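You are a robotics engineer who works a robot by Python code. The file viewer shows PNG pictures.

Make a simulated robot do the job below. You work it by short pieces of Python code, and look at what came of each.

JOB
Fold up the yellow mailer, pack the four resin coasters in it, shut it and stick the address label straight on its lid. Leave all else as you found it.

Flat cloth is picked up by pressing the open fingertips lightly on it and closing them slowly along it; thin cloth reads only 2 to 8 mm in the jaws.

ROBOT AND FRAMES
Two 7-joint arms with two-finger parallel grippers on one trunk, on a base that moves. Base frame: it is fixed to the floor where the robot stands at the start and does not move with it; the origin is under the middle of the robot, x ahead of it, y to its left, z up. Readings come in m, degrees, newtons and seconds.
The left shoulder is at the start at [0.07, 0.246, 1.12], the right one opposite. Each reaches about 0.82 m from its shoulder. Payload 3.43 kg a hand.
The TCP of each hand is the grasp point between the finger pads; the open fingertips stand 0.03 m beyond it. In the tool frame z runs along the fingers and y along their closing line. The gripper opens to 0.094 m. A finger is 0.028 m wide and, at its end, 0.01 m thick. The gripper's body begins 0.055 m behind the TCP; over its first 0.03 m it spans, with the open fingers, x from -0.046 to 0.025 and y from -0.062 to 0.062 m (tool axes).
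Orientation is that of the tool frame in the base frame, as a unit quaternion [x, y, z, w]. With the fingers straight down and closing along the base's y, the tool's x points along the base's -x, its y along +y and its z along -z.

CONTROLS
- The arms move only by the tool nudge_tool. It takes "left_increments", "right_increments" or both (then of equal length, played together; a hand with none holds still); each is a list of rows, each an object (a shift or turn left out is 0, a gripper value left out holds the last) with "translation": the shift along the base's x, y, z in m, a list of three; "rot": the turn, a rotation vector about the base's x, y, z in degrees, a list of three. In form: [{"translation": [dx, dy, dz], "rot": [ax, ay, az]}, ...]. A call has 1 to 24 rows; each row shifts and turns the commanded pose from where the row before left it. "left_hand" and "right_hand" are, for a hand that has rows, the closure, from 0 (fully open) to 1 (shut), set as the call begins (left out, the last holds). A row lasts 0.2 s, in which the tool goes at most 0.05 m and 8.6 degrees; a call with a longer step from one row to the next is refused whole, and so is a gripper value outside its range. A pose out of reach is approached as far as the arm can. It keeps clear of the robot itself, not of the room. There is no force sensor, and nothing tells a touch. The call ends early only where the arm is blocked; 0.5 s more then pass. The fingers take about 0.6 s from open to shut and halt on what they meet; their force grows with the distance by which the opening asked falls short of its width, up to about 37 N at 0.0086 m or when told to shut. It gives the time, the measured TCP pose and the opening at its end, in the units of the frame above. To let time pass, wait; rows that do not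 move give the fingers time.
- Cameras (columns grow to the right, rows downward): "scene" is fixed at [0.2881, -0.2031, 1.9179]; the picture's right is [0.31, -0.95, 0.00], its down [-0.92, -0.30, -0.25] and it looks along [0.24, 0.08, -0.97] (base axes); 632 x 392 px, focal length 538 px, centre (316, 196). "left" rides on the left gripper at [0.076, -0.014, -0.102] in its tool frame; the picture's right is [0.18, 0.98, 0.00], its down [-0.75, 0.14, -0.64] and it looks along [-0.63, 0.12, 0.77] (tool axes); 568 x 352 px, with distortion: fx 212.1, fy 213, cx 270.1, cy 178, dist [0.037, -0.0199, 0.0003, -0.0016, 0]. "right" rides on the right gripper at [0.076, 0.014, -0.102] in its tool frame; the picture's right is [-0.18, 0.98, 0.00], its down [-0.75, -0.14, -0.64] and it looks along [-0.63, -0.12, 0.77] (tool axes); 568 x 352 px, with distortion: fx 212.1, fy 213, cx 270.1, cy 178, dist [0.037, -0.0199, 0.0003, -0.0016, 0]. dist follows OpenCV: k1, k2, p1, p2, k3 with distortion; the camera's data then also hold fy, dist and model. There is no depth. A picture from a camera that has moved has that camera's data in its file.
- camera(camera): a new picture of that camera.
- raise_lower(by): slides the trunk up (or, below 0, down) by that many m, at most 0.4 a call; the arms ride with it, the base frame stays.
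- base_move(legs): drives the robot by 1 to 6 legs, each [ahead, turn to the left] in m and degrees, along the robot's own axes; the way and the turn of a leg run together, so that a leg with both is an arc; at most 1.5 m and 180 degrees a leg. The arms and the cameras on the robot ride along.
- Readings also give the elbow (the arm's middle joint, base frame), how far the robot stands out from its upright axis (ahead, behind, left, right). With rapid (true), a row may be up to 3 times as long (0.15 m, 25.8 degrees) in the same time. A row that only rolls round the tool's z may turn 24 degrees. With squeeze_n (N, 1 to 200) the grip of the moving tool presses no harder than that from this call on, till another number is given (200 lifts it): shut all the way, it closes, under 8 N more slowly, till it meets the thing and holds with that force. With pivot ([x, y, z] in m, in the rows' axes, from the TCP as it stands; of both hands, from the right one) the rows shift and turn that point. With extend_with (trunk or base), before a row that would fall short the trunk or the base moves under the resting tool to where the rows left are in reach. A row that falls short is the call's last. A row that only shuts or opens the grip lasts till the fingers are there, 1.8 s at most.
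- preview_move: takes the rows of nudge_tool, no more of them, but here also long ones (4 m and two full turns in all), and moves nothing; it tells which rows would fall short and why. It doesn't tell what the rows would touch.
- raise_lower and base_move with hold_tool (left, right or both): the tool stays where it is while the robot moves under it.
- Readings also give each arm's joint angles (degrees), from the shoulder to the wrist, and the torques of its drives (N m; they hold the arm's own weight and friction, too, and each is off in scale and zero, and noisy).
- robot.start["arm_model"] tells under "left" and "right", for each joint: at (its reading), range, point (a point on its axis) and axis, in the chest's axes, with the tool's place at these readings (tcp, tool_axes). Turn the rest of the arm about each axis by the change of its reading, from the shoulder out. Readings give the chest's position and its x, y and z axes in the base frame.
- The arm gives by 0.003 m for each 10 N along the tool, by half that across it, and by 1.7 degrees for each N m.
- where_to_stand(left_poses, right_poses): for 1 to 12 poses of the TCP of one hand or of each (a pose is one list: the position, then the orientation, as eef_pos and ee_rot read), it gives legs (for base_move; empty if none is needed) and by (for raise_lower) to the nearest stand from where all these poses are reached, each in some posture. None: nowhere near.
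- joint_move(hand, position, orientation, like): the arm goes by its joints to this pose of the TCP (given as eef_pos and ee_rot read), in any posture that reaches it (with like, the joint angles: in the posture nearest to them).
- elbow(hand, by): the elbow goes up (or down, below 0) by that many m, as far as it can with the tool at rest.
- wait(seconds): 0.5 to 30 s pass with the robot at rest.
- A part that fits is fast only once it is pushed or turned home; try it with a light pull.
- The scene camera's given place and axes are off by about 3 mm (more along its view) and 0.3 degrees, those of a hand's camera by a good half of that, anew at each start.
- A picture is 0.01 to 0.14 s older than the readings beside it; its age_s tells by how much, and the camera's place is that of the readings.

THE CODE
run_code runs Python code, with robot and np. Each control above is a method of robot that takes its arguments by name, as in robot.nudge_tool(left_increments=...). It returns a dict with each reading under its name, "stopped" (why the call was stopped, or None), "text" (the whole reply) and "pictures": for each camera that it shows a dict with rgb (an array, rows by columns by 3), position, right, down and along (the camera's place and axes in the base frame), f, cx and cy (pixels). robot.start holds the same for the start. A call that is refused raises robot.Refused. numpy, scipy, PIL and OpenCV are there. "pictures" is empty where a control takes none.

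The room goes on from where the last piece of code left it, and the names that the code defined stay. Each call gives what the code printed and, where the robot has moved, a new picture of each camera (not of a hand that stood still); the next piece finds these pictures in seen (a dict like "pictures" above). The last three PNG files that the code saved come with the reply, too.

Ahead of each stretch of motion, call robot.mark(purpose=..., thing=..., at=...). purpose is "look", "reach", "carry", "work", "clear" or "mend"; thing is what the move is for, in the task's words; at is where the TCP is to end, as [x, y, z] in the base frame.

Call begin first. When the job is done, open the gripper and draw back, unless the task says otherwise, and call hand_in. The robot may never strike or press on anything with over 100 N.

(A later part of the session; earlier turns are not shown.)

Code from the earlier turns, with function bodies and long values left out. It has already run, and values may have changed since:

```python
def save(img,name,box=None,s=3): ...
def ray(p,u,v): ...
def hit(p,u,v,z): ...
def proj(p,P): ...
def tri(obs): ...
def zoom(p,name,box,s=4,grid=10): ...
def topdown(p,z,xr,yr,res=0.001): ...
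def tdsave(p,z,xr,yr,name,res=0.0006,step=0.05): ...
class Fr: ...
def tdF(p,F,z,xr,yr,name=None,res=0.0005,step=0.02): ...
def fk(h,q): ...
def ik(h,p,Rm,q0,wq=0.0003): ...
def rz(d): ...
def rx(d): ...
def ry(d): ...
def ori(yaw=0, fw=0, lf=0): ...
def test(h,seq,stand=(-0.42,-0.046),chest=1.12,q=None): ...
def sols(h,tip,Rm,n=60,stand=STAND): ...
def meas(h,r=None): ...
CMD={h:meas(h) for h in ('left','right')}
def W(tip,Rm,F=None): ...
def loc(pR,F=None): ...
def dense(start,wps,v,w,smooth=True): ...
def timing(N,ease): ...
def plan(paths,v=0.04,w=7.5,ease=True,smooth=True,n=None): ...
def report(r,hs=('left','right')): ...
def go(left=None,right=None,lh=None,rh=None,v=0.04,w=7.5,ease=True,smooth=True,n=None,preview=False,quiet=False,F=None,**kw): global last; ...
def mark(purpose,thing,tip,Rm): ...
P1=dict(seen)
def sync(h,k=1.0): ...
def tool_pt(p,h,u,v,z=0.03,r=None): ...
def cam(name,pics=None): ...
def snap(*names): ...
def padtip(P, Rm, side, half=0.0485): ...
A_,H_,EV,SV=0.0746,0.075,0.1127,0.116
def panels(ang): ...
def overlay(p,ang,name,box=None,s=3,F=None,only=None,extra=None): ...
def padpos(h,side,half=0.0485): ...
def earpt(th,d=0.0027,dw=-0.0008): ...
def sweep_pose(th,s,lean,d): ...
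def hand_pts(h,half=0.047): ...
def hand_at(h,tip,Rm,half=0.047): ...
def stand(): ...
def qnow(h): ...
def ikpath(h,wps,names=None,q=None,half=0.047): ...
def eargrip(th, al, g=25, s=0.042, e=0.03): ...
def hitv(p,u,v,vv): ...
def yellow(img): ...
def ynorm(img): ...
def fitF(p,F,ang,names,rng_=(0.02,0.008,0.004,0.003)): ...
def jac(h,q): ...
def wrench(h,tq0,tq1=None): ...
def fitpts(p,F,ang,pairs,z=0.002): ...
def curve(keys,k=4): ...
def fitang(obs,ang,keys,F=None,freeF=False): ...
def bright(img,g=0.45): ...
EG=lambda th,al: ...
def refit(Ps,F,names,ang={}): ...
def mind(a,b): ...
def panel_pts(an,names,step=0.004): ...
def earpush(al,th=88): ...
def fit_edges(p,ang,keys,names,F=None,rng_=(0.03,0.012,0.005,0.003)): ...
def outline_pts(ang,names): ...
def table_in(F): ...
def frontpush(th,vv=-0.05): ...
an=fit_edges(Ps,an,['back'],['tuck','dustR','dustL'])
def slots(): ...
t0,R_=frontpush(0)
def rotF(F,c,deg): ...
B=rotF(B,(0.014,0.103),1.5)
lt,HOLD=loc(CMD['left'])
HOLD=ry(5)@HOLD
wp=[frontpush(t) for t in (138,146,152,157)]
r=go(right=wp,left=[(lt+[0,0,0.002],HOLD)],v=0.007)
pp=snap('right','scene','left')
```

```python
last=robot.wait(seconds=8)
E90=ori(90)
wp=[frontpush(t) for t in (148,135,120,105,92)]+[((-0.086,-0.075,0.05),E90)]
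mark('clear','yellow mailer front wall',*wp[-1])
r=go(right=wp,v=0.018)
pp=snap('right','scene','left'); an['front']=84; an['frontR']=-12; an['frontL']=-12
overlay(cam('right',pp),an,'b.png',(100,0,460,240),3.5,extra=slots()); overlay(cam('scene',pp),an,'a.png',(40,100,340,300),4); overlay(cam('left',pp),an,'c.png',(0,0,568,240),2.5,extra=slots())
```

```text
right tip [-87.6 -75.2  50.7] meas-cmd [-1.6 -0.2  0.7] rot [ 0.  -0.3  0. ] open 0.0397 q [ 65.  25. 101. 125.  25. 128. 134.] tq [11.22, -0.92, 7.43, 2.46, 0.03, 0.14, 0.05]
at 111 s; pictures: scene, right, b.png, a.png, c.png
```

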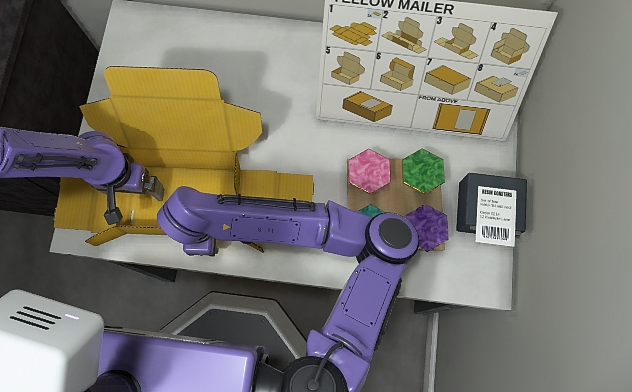

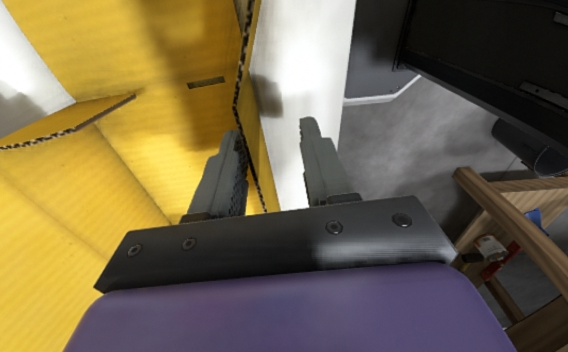

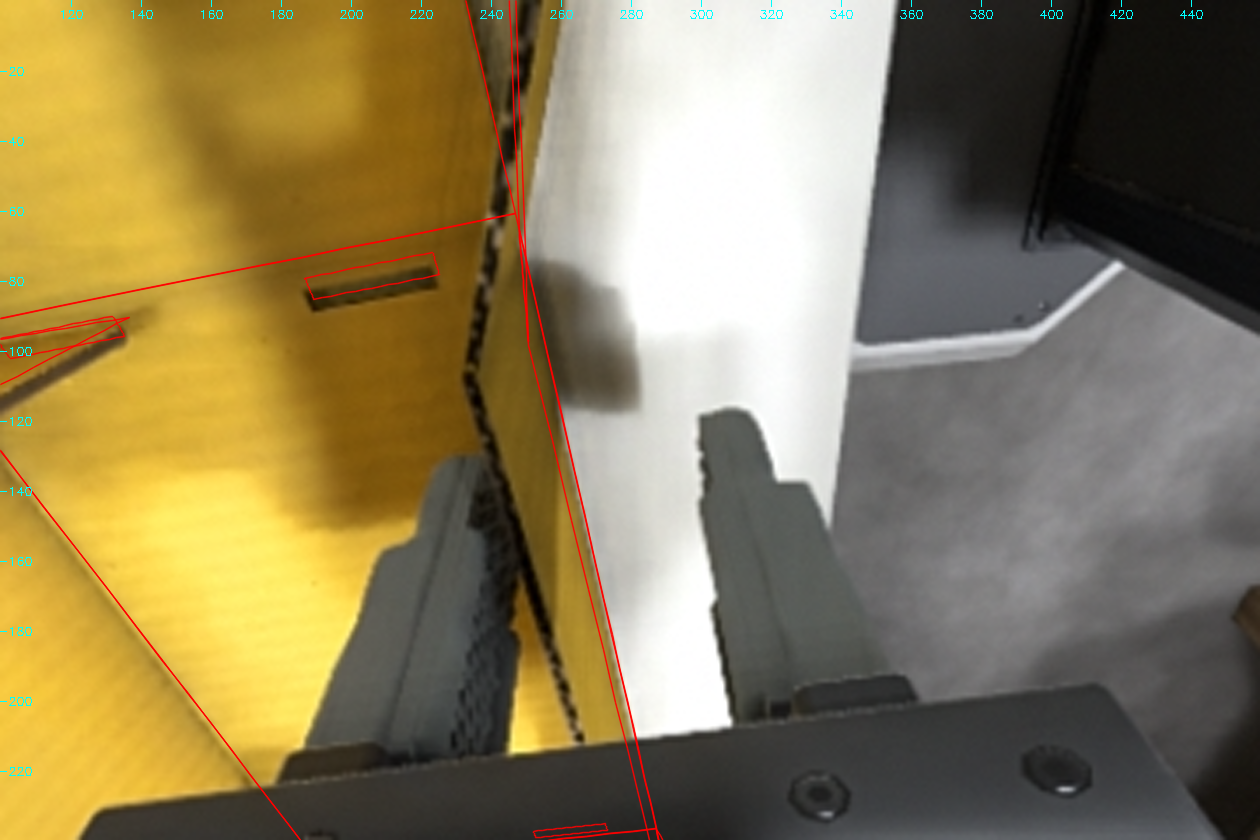

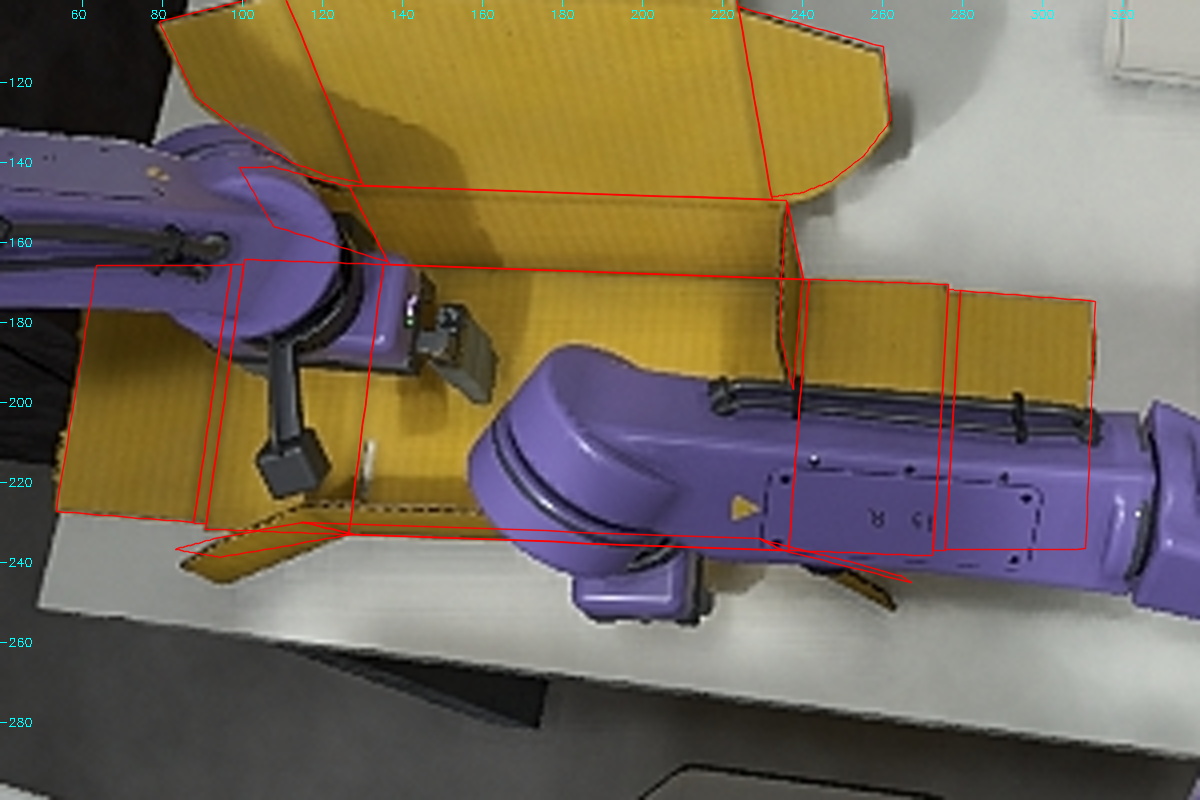

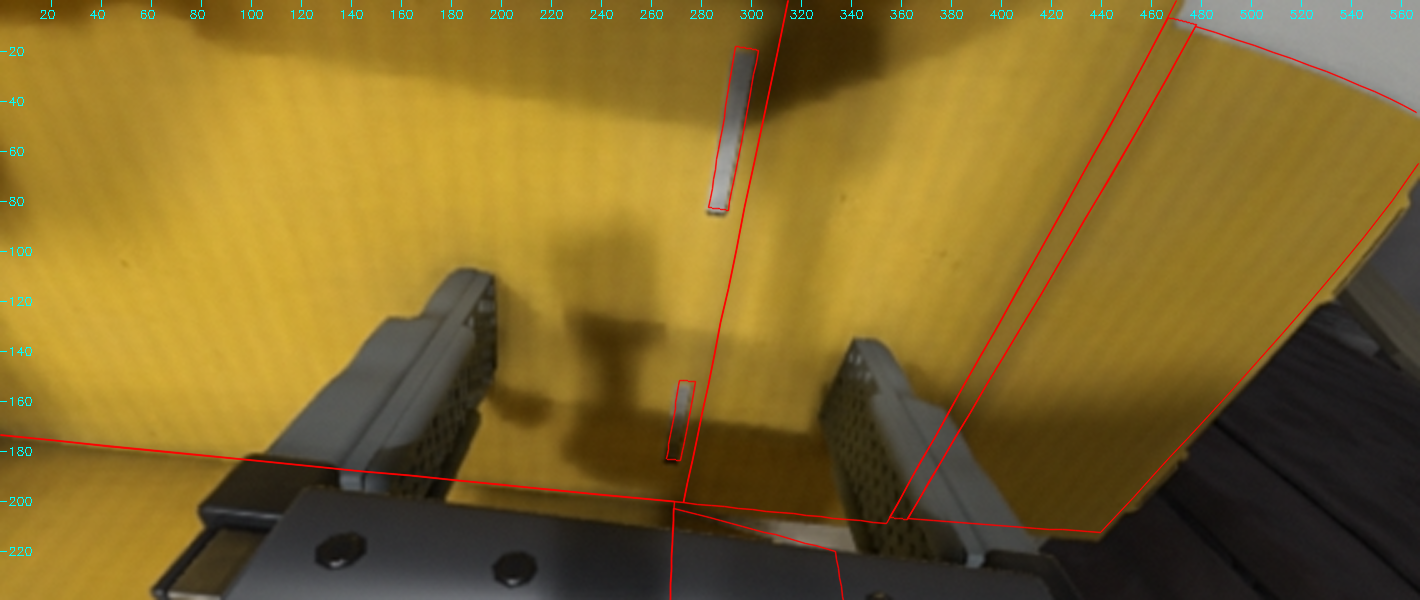

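```python
B=Fr(B.w([0.0005,0.0012,0])[:2],B.deg)
an.update(front=90,frontR=-24,frontL=-22)
def fear(al,sd=-1,hg=0.0175,wt=0.016):
    # push on a front ear (sd=-1 right, +1 left); returns tip centre and orientation
    ah=float(np.interp(al,[-30,60,120],[-30,60,90])); r_=np.interp(al,[0,70,150],[0.027,0.029,0.05])
    a,b=np.radians(al),np.radians(ah)
    d=np.array([np.sin(a),sd*np.cos(a),0]); n=np.array([-np.cos(a),sd*np.sin(a),0])
    x=np.array([np.sin(b),sd*np.cos(b),0]); nh=np.array([-np.cos(b),sd*np.sin(b),0]); z=np.array([0,0,-1.])
    P=np.array([-A_,sd*EV,wt])+r_*d+0.001*n
    return P+0.014*x-hg*nh,np.array([x,np.cross(z,x),z]).T
als=[0,20,40,50,60,75,90,110,130,152]
LH=hand_at('left',*loc(CMD['left'])); ob=panel_pts(an,['backR','back','lid','dustR']); fw=panel_pts(an,['front'])
print([(a,round(mind(LH,hand_at('right',*fear(a),0.02)),3),round(mind(ob,hand_at('right',*fear(a),0.02)),3),round(mind(fw,hand_at('right',*fear(a),0.02)),3)) for a in als])
wp=[((-0.087,-0.115,0.036),E90),((-0.089,-0.148,0.018),E90)]+[fear(a) for a in np.arange(0,153,8)]
ikpath('right',wp[::3],half=0.02)
go(right=wp,preview=True,v=0.02)
```

```text
[(0, np.float64(0.148), np.float64(0.033), np.float64(0.027)), (20, np.float64(0.123), np.float64(0.026), np.float64(0.028)), (40, np.float64(0.102), np.float64(0.011), np.float64(0.027)), (50, np.float64(0.095), np.float64(0.011), np.float64(0.026)), (60, np.float64(0.091), np.float64(0.017), np.float64(0.026)), (75, np.float64(0.086), np.float64(0.022), np.float64(0.026)), (90, np.float64(0.08), np.float64(0.024), np.float64(0.026)), (110, np.float64(0.066), np.float64(0.019), np.float64(0.025)), (130, np.float64(0.048), np.float64(0.025), np.float64(0.025)), (152, np.float64(0.032), np.float64(0.042), np.float64(0.024))]
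0 [ 62.  34. 102. 129.  25. 126. 132.] err 0.0 elbow [-0.14 -0.44  0.2 ] wrist [-0.087 -0.115  0.256] low [-0.107 -0.101  0.036]
1 [ 62.  40. 102. 125.  28. 119. 118.] err 0.0 elbow [-0.16 -0.47  0.21] wrist [-0.053 -0.151  0.236] low [-0.074 -0.14   0.016]
2 [ 67.  37.  98. 121.  33. 115.  97.] err 0.0 elbow [-0.14 -0.46  0.22] wrist [-0.038 -0.14   0.236] low [-0.063 -0.138  0.016]
3 [ 71.  34.  94. 118.  37. 112.  76.] err 0.0 elbow [-0.13 -0.44  0.24] wrist [-0.03  -0.123  0.236] low [-0.053 -0.132  0.016]
4 [ 73.  31.  92. 115.  39. 110.  64.] err 0.0 elbow [-0.12 -0.43  0.24] wrist [-0.024 -0.108  0.236] low [-0.044 -0.122  0.016]
5 [ 75.  27.  90. 113.  41. 108.  54.] err 0.0 elbow [-0.1  -0.41  0.25] wrist [-0.021 -0.089  0.236] low [-0.038 -0.107  0.016]
6 [ 76.  23.  89. 111.  42. 107.  49.] err 0.0 elbow [-0.1  -0.4   0.25] wrist [-0.025 -0.069  0.236] low [-0.039 -0.089  0.016]
7 [ 76.  20.  89. 111.  41. 108.  51.] err 0.0 elbow [-0.09 -0.38  0.25] wrist [-0.036 -0.052  0.236] low [-0.05  -0.072  0.016]
20 rows; every row is in reach
at 111 s; pictures: scene
```

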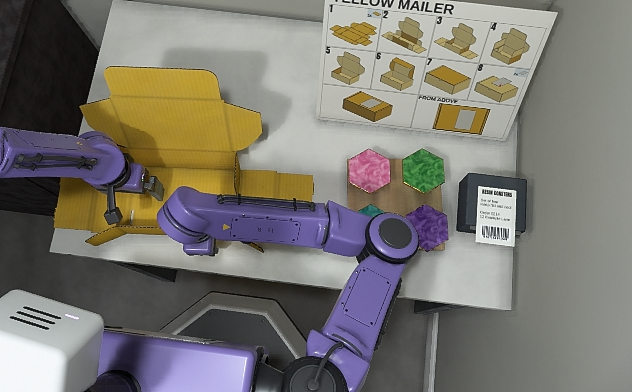

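```python
def fear2(al,sd=-1):
    t,Rm=fear(al,sd,hg=float(np.interp(al,[80,120],[0.0175,0.021])))
    return t,ry(np.interp(al,[80,130],[0,8]))@Rm
wp=[((-0.087,-0.115,0.036),E90),((-0.089,-0.148,0.018),E90)]+[fear2(a) for a in np.linspace(0,148,20)]
mark('work','yellow mailer right front ear',*wp[-1])
r=go(right=wp,v=0.02)
pp=snap('right','scene'); an['frontR']=148
overlay(cam('right',pp),an,'b.png',(100,0,460,240),3.5,extra=slots()); overlay(cam('scene',pp),an,'a.png',(40,100,340,300),4)
```

```text
right tip [-32.1 -48.6  15.4] meas-cmd [ 1.4  1.7 -0.6] rot [ 0.1 -0.1  0.1] open 0.0397 q [ 75.  18.  90. 104.  48. 110.  44.] tq [13.85, -1.88, 8.41, 1.83, 0.28, 0.19, 0.09]
at 115 s; pictures: scene, right, b.png, a.png
```

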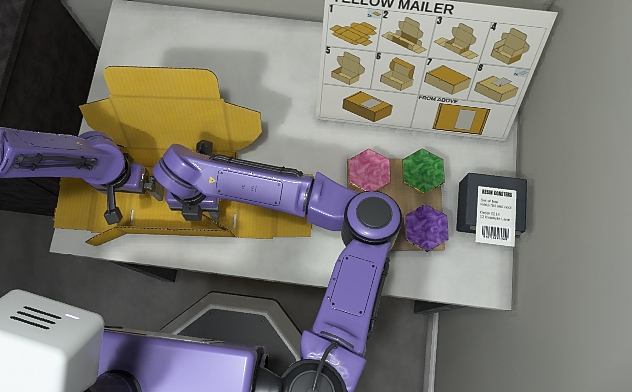

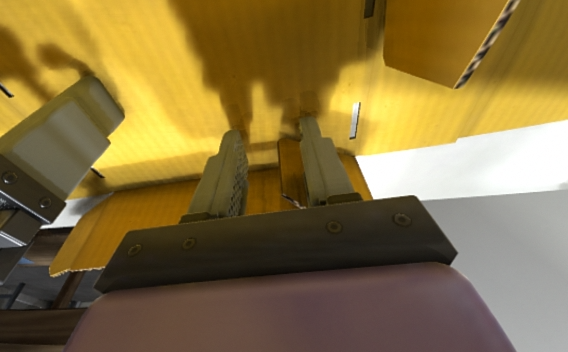

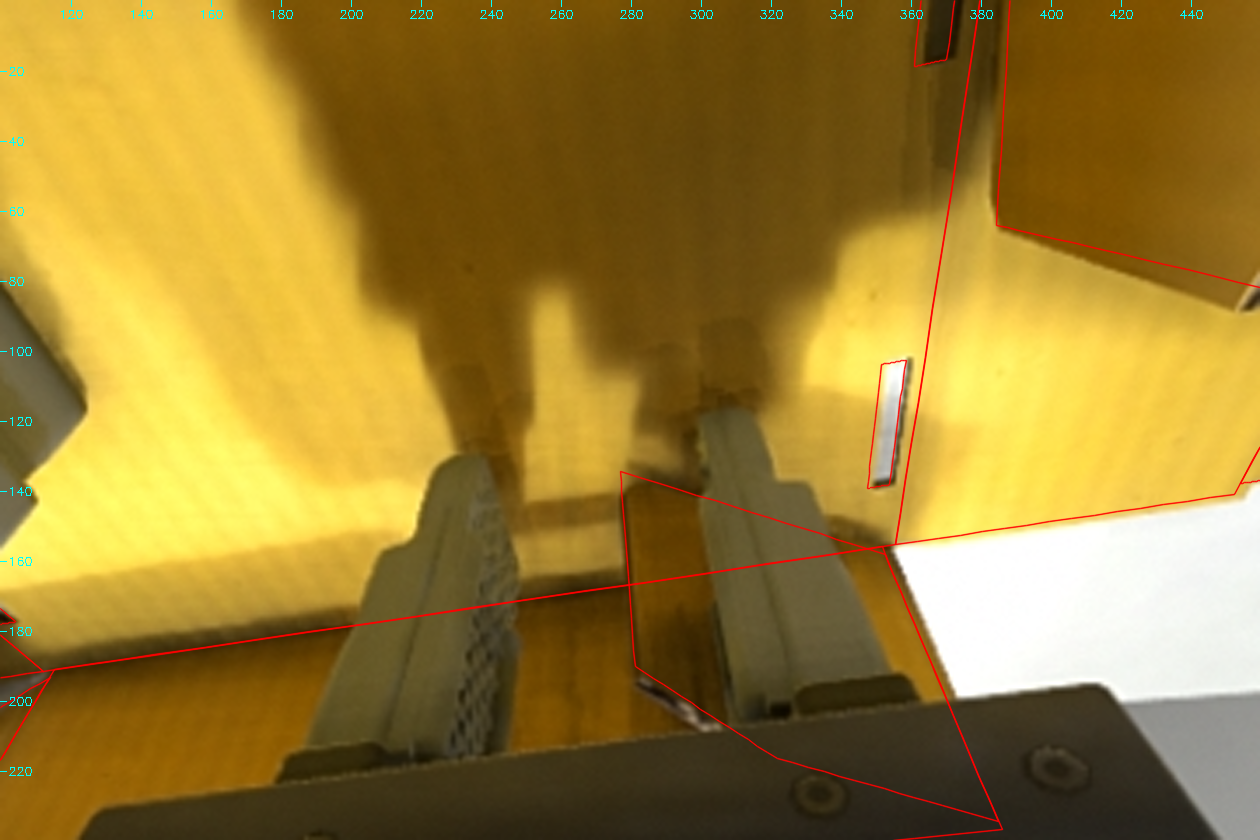

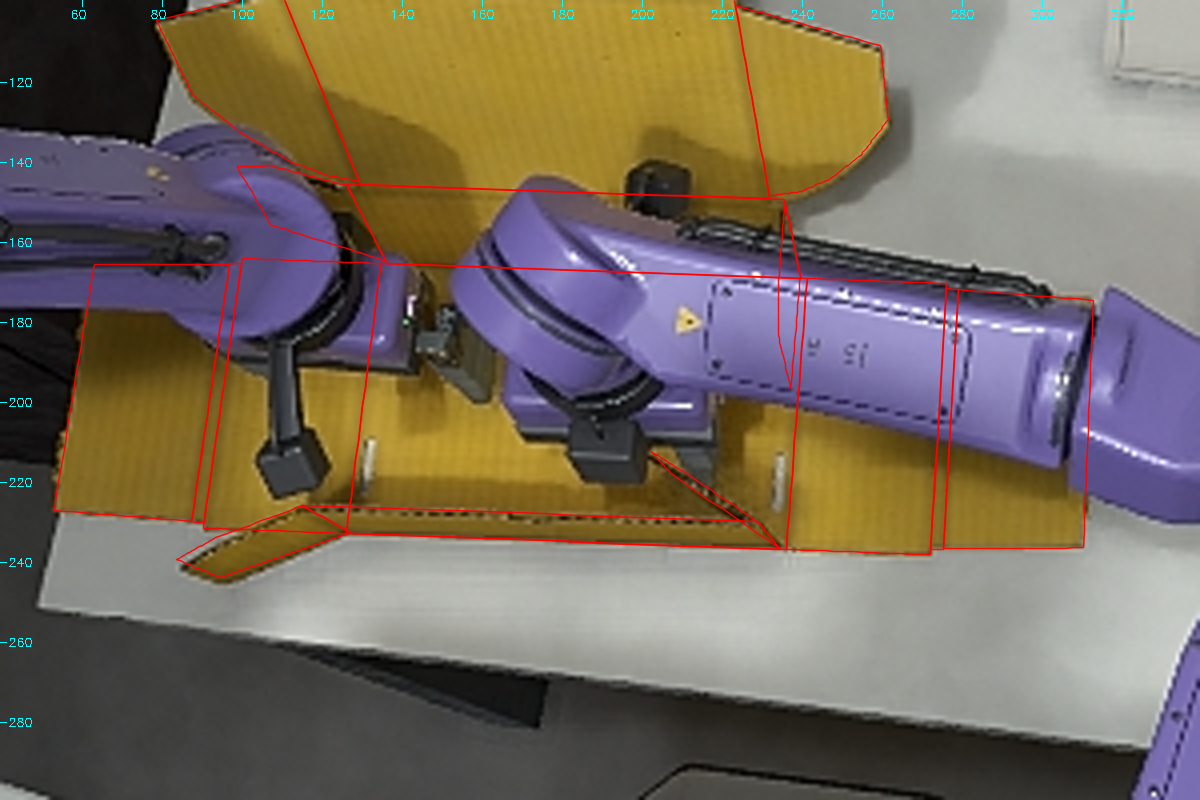

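```python
last=robot.wait(seconds=8)
EAR=ori(180,0,-2.2)
t85,R85=fear2(88)
wp=[fear2(a) for a in (135,120,104)]+[(t85+[0,0,0.004],R85),(t85+[0.004,-0.008,0.05],R85),((-0.02,-0.135,0.093),ori(172)),((-0.005,-0.19,0.085),EAR),(padtip((0,-0.279,0.03),EAR,1),EAR)]
mark('reach','yellow mailer right flap',*wp[-1])
r=go(right=wp,v=0.028,rh=0.575)
pp=snap('right','scene'); an['frontR']=88; an['front']=88; an['back']=76
overlay(cam('right',pp),an,'b.png',None,2.6,extra=slots()); overlay(cam('scene',pp),an,'a.png',(40,100,460,300),3.4)
```

```text
right tip [   0.4 -230.3   33.7] meas-cmd [0.4 0.3 1.9] rot [-0.  -0.2 -0. ] open 0.0398 q [ 77.  54.  92. 120.  48. 102.  30.] tq [12.09, 1.31, 8.35, 1.55, -0.13, -0.03, 0.08]
at 126 s; pictures: scene, right, b.png, a.png
```

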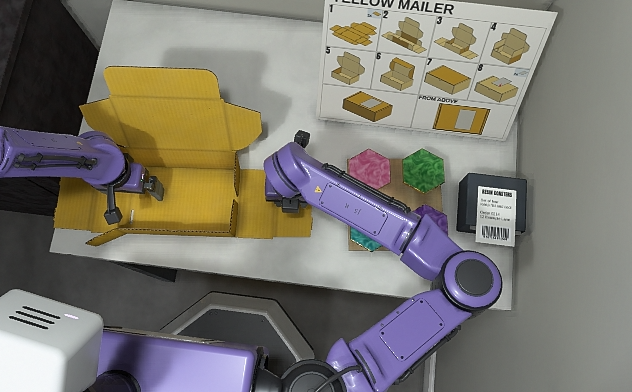

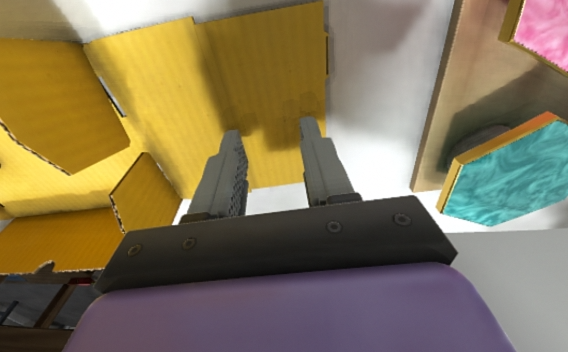

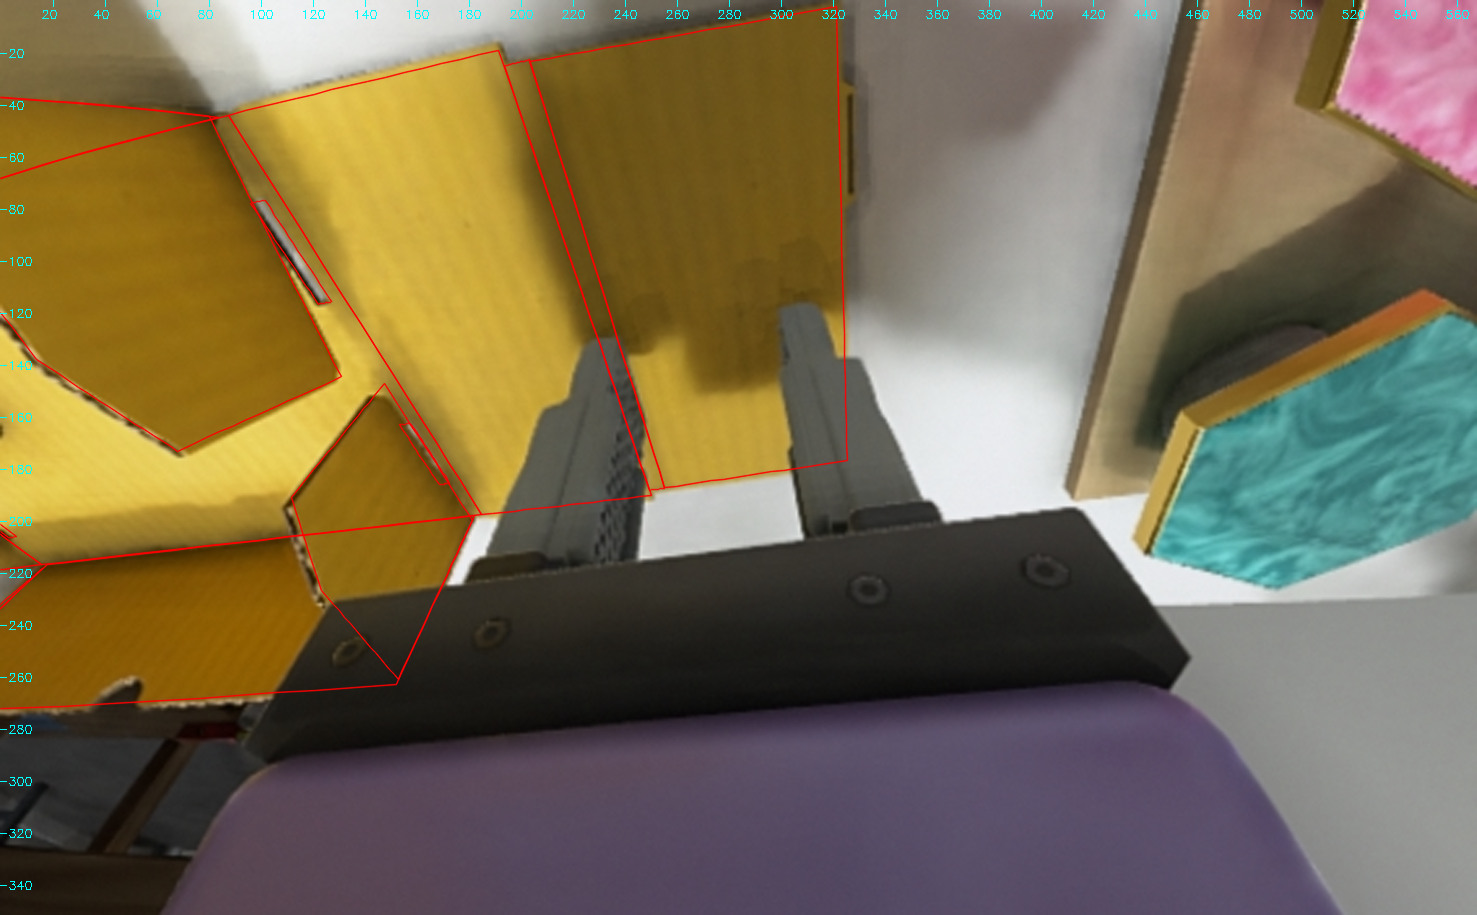

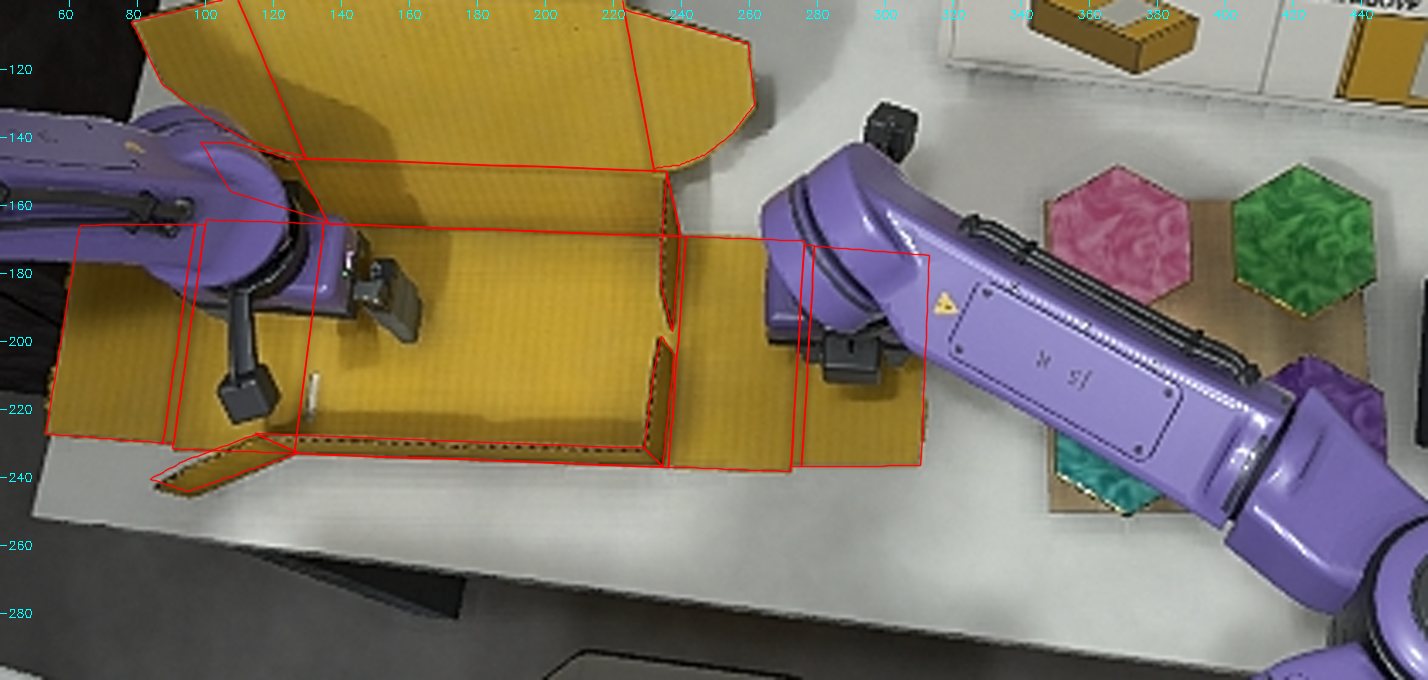

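```python
PF=dict(pp)
Pr=cam('right',PF); S1=cam('scene',P1)
an,_=fitang([(Pr,'backR',2,(69,174)),(Pr,'frontR',2,(110,194))],an,['back','backR','front','frontR'])
G=lambda th,al=89:eargrip(th,al,g=58,s=0.024,e=0.036)
t,Rm=G(76)
up=(t-0.062*Rm[:,2],Rm)
wp=[((-0.005,-0.20,0.07),ori(180,-8)),((-0.005,-0.15,0.105),ori(180,-15)),up,G(76)]
ikpath('right',wp+[G(91)],half=0.02)
ob=panel_pts(an,['frontR','front','back','lid','dustR']); ob2=panel_pts(dict(an,back=91),['frontR','front','back','lid','dustR'])
print([round(mind(ob,hand_at('right',*w,0.02)),3) for w in wp],round(mind(ob2,hand_at('right',*G(91),0.02)),3))
```

```text
{'back': 77.1, 'backR': 89.1, 'front': 86.6, 'frontR': 88.9} res [-0. -0.  0.  0.] 
0 [ 81.  50.  93. 127.  42. 106.  38.] err 0.0 elbow [-0.17 -0.51  0.29] wrist [-0.036 -0.2    0.288] low [-0.019 -0.22   0.068]
1 [ 85.  42.  94. 129.  37. 111.  46.] err 0.0 elbow [-0.14 -0.48  0.3 ] wrist [-0.062 -0.15   0.318] low [-0.019 -0.17   0.101]
2 [ 84.  34.  92. 122.  33. 108.  47.] err 0.0 elbow [-0.11 -0.44  0.29] wrist [-0.042 -0.116  0.301] low [ 0.014 -0.144  0.088]
3 [ 78.  32.  88. 116.  28. 101.  49.] err 0.0 elbow [-0.11 -0.44  0.26] wrist [-0.022 -0.115  0.242] low [ 0.033 -0.144  0.029]
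4 [ 76.  34.  81. 125.   7. 100.  60.] err 0.0 elbow [-0.12 -0.45  0.26] wrist [-0.082 -0.115  0.209] low [ 0.026 -0.084  0.017]
[np.float64(0.053), np.float64(0.032), np.float64(0.038), np.float64(0.024)] 0.003
at 126 s; pictures: none, as the robot has not moved
```

```python
for g,s,e in [(66,0.030,0.040),(70,0.030,0.044),(68,0.031,0.042),(64,0.032,0.038)]:
    out=[]
    for th in (77,91):
        a=dict(an,back=th); Hh=hand_at('right',*eargrip(th,89,g=g,s=s,e=e),0.003)
        out+=[round(mind(panel_pts(a,['frontR','front']),Hh),3),round(mind(panel_pts(a,['lid','dustR']),Hh),3)]
    print(g,s,e,out)
G=lambda th,al=89:eargrip(th,al,g=66,s=0.030,e=0.040)
t,Rm=G(77); up=(t-0.056*Rm[:,2],Rm)
wp=[((0.0,-0.205,0.07),ori(180,-4)),((0.012,-0.155,0.103),ori(180,-8)),up,G(77)]
mark('reach','yellow mailer right back ear',*G(77))
r=go(right=wp,v=0.03)
pp=snap('right'); overlay(cam('right',pp),an,'b.png',(100,0,460,240),3.5)
```

```text
66 0.03 0.04 [np.float64(0.032), np.float64(0.012), np.float64(0.011), np.float64(0.012)]
70 0.03 0.044 [np.float64(0.03), np.float64(0.006), np.float64(0.01), np.float64(0.006)]
68 0.031 0.042 [np.float64(0.031), np.float64(0.009), np.float64(0.011), np.float64(0.009)]
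64 0.032 0.038 [np.float64(0.033), np.float64(0.016), np.float64(0.012), np.float64(0.016)]
right tip [  42.5 -115.2   37.4] meas-cmd [ 0.1 -1.8 -1.9] rot [ 0.2 -0.1 -0.1] open 0.0398 q [ 79.  31.  90. 112.  36. 103.  44.] tq [13.45, 0.13, 8.81, 1.5, -0.29, -0.19, 0.09]
at 128 s; pictures: scene, right, b.png
```

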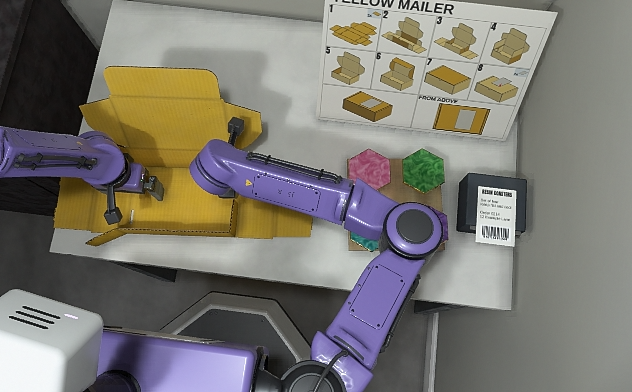

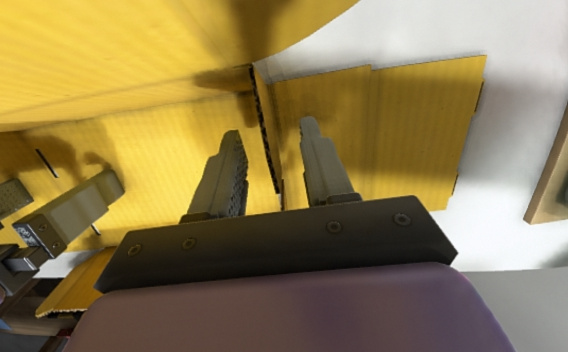

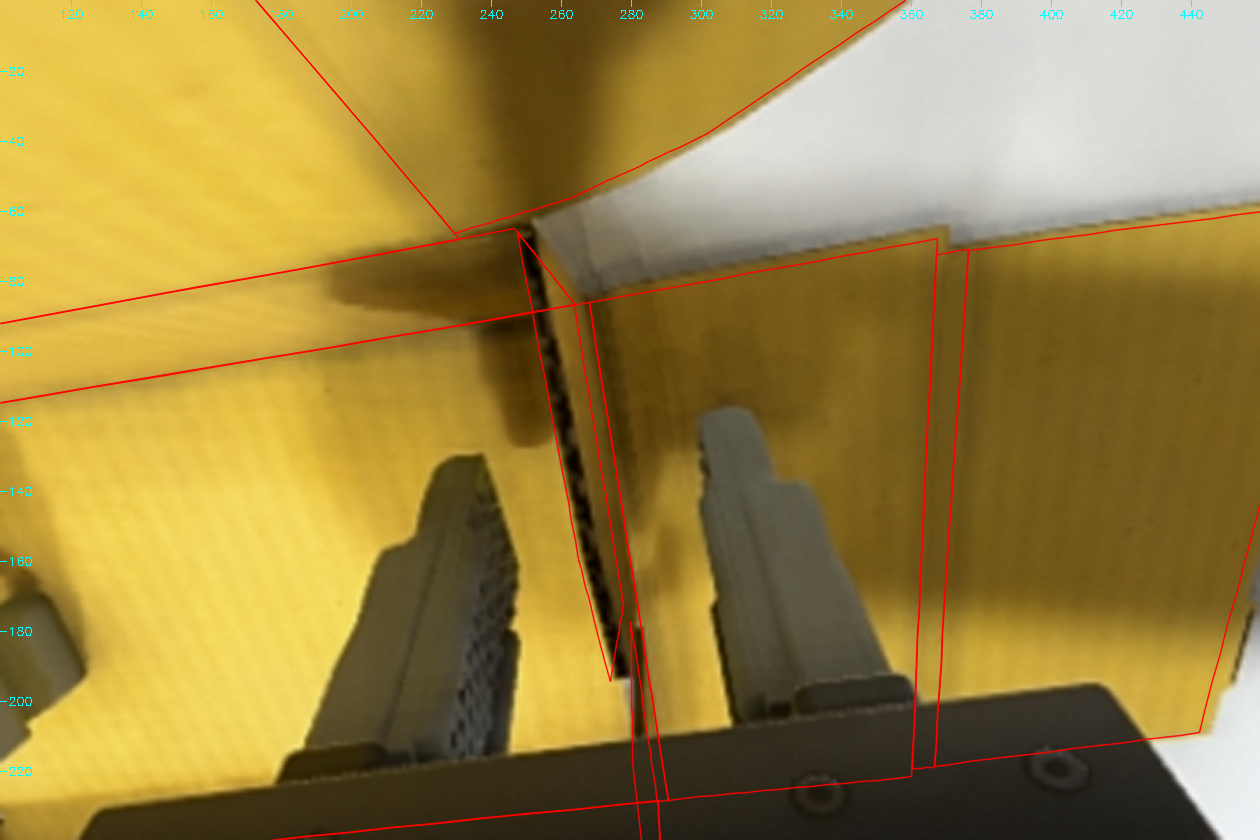

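```python
mark('work','yellow mailer back wall',*G(92))
r=go(right=[G(77)],rh=1.0,squeeze_n=12,n=1)
r=go(right=[G(82),G(87),G(92)],w=5)
pa=snap('scene'); fit_edges(cam('scene',pa),dict(an,back=90),['back'],['tuck','dustL'])
r=go(right=[G(92)],rh=0.575,n=1,squeeze_n=200,quiet=True)
t,Rm=G(92)
wp=[(t-0.035*Rm[:,2]+[-0.003,0,0.008],Rm),((0.0,-0.125,0.10),ori(180,-18)),((0.0,-0.18,0.095),ori(180,-8)),((0,-0.222,0.06),EAR),(padtip((0,-0.2775,0.012),EAR,1),EAR)]
mark('reach','yellow mailer right flap',*wp[-1])
r=go(right=wp[:3],v=0.03,quiet=True)
r=go(right=wp[3:],v=0.028,rh=0)
pp=snap('right','scene'); an=fit_edges(cam('scene',pp),dict(an,back=84),['back'],['tuck','dustL','dustR'])
overlay(cam('right',pp),an,'b.png',(0,0,460,280),3)
```

```text
right tip [  41.2 -114.4   39.5] meas-cmd [-1.2 -1.   0.2] rot [0.4 0.  0. ] open 0.007 q [ 78.  31.  91. 112.  36. 104.  43.] tq [13.93, 0.1, 8.92, 0.17, -0.63, -0.37, 0.05]
right tip [  33.4 -114.1   30.6] meas-cmd [-0.1 -0.7  1.1] rot [ 0.4 -0.5 -0.2] open 0.007 q [ 78.  34.  85. 124.  17. 100.  56.] tq [11.53, -1.04, 7.65, 2.24, 0.05, -0.06, -0.04]
{'back': 88.8} 41 0.48
right tip [   1.8 -228.9   11.8] meas-cmd [ 1.8  0.2 -2. ] rot [-0.1 -0.2 -0.2] open 0.094 q [ 75.  53.  91. 119.  47. 100.  30.] tq [11.92, 0.47, 8.42, 1.19, -0.09, -0.1, 0.06]
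{'back': 84.8} 71 0.7
at 136 s; pictures: scene, right, b.png
```

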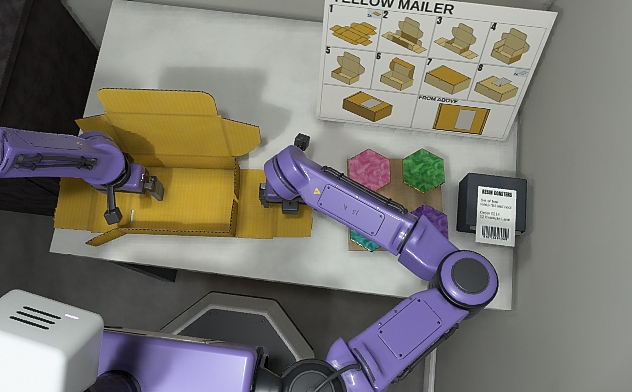

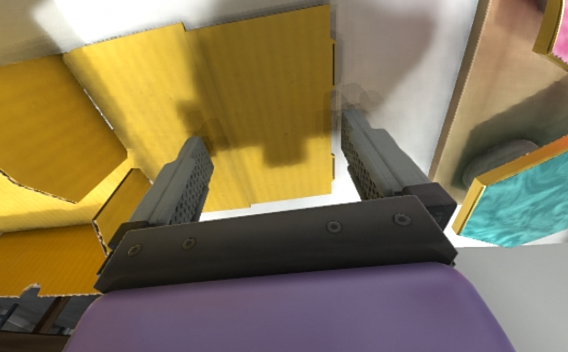

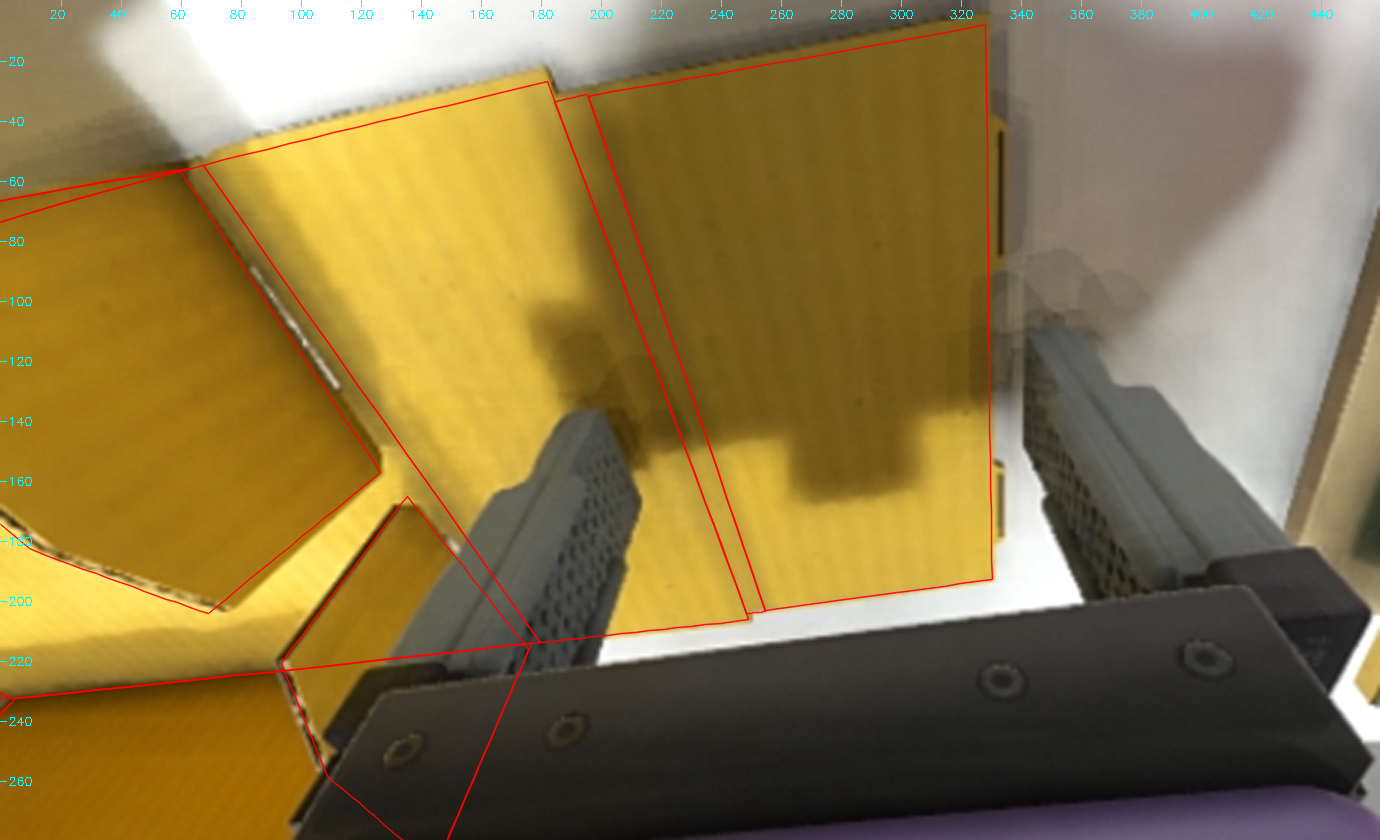

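```python
def flappt(th,d=0.0036,R_=0.085):
    t=np.radians(th); return (0.0,-0.2717+R_*(1-np.cos(t))+d,-0.0008+R_*np.sin(t))
mark('work','yellow mailer right flap',padtip(flappt(36),EAR,1),EAR)
r=go(right=[(padtip((0,-0.2755,0.002),EAR,1),EAR),(padtip((0,-0.2742,-0.0017),EAR,1),EAR),(padtip((0,-0.268,-0.0017),EAR,1),EAR)],v=0.005,ease=False,smooth=False)
print(padpos('right',1))
r=go(right=[(padtip(flappt(t),EAR,1),EAR) for t in (2,6,12,18,24,30,36)],v=0.012)
pp=snap('right','scene')
overlay(cam('right',pp),dict(an,sideR=5,inR=28),'b.png',(60,0,460,260),3.4); overlay(cam('scene',pp),dict(an,sideR=5,inR=28),'a.png',(200,130,380,270),6)
```

```text
right tip [   1.9 -224.5    0.6] meas-cmd [ 1.9 -4.9  0.5] rot [-0.6 -0.1 -0.3] open 0.094 q [ 74.  51.  90. 118.  46.  99.  32.] tq [11.64, -4.46, 8.73, 3.84, 0.95, -1.15, 0.15]
[   1.6 -272.9   -0.7]
right tip [   0.6 -203.5   50.5] meas-cmd [ 0.6 -0.1 -0.5] rot [ 0.1 -0.2  0.2] open 0.0937 q [ 78.  49.  94. 120.  48. 106.  32.] tq [12.88, 0.12, 8.74, 0.73, 0.04, -0.07, 0.09]
at 139 s; pictures: scene, right, b.png, a.png
```

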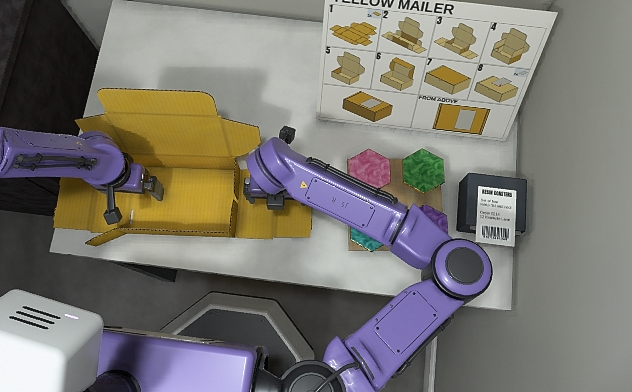

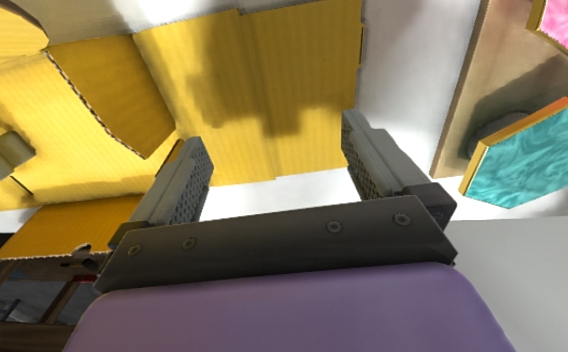

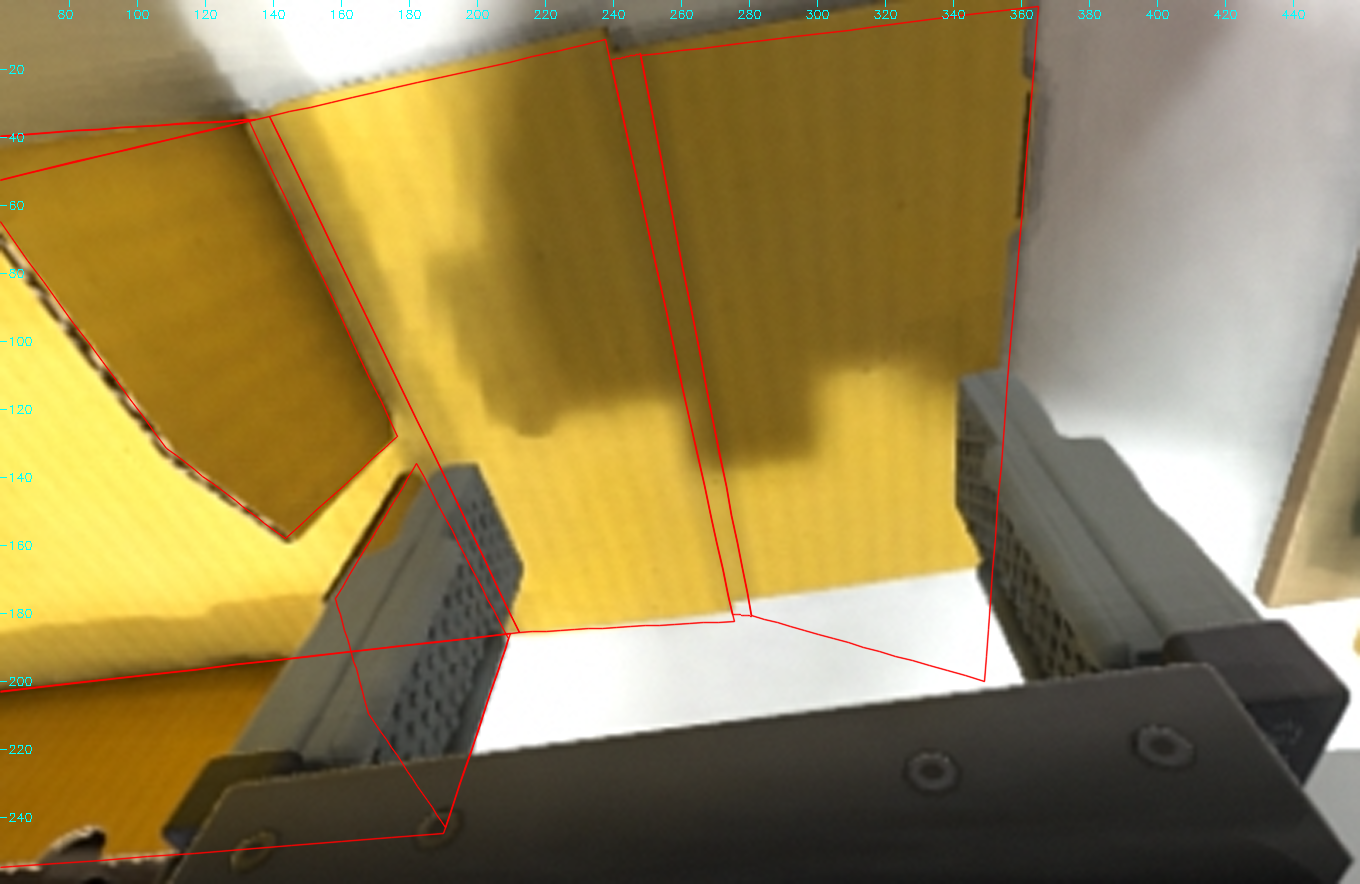

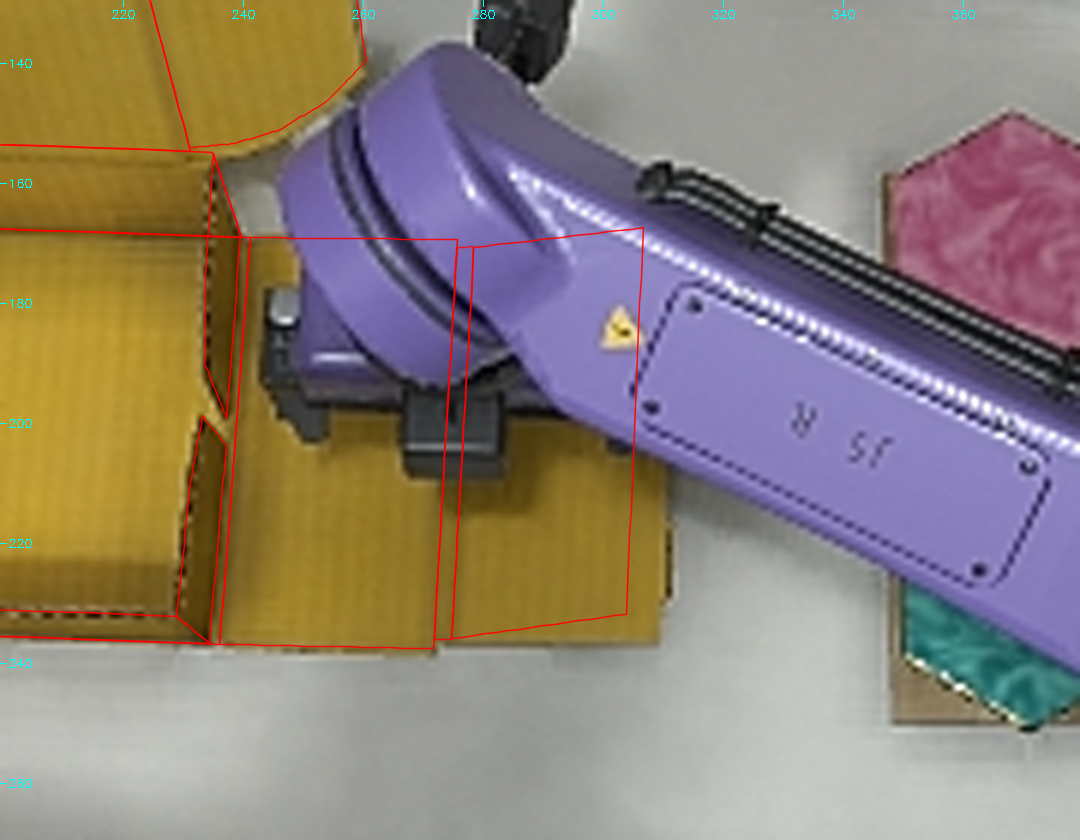

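```python
Pr=cam('right',pp)
ex={'a':panels({'sideR':0})['inR'],'b':panels({'sideR':2})['inR'],'c':panels({'sideR':0})['sideR']}
overlay(Pr,an,'b.png',(120,0,400,200),5,only=list(ex),extra=ex)
zoom(pp['right'],'a.png',(330,0,380,120),9)
```

```text
at 139 s; pictures: b.png, a.png
```

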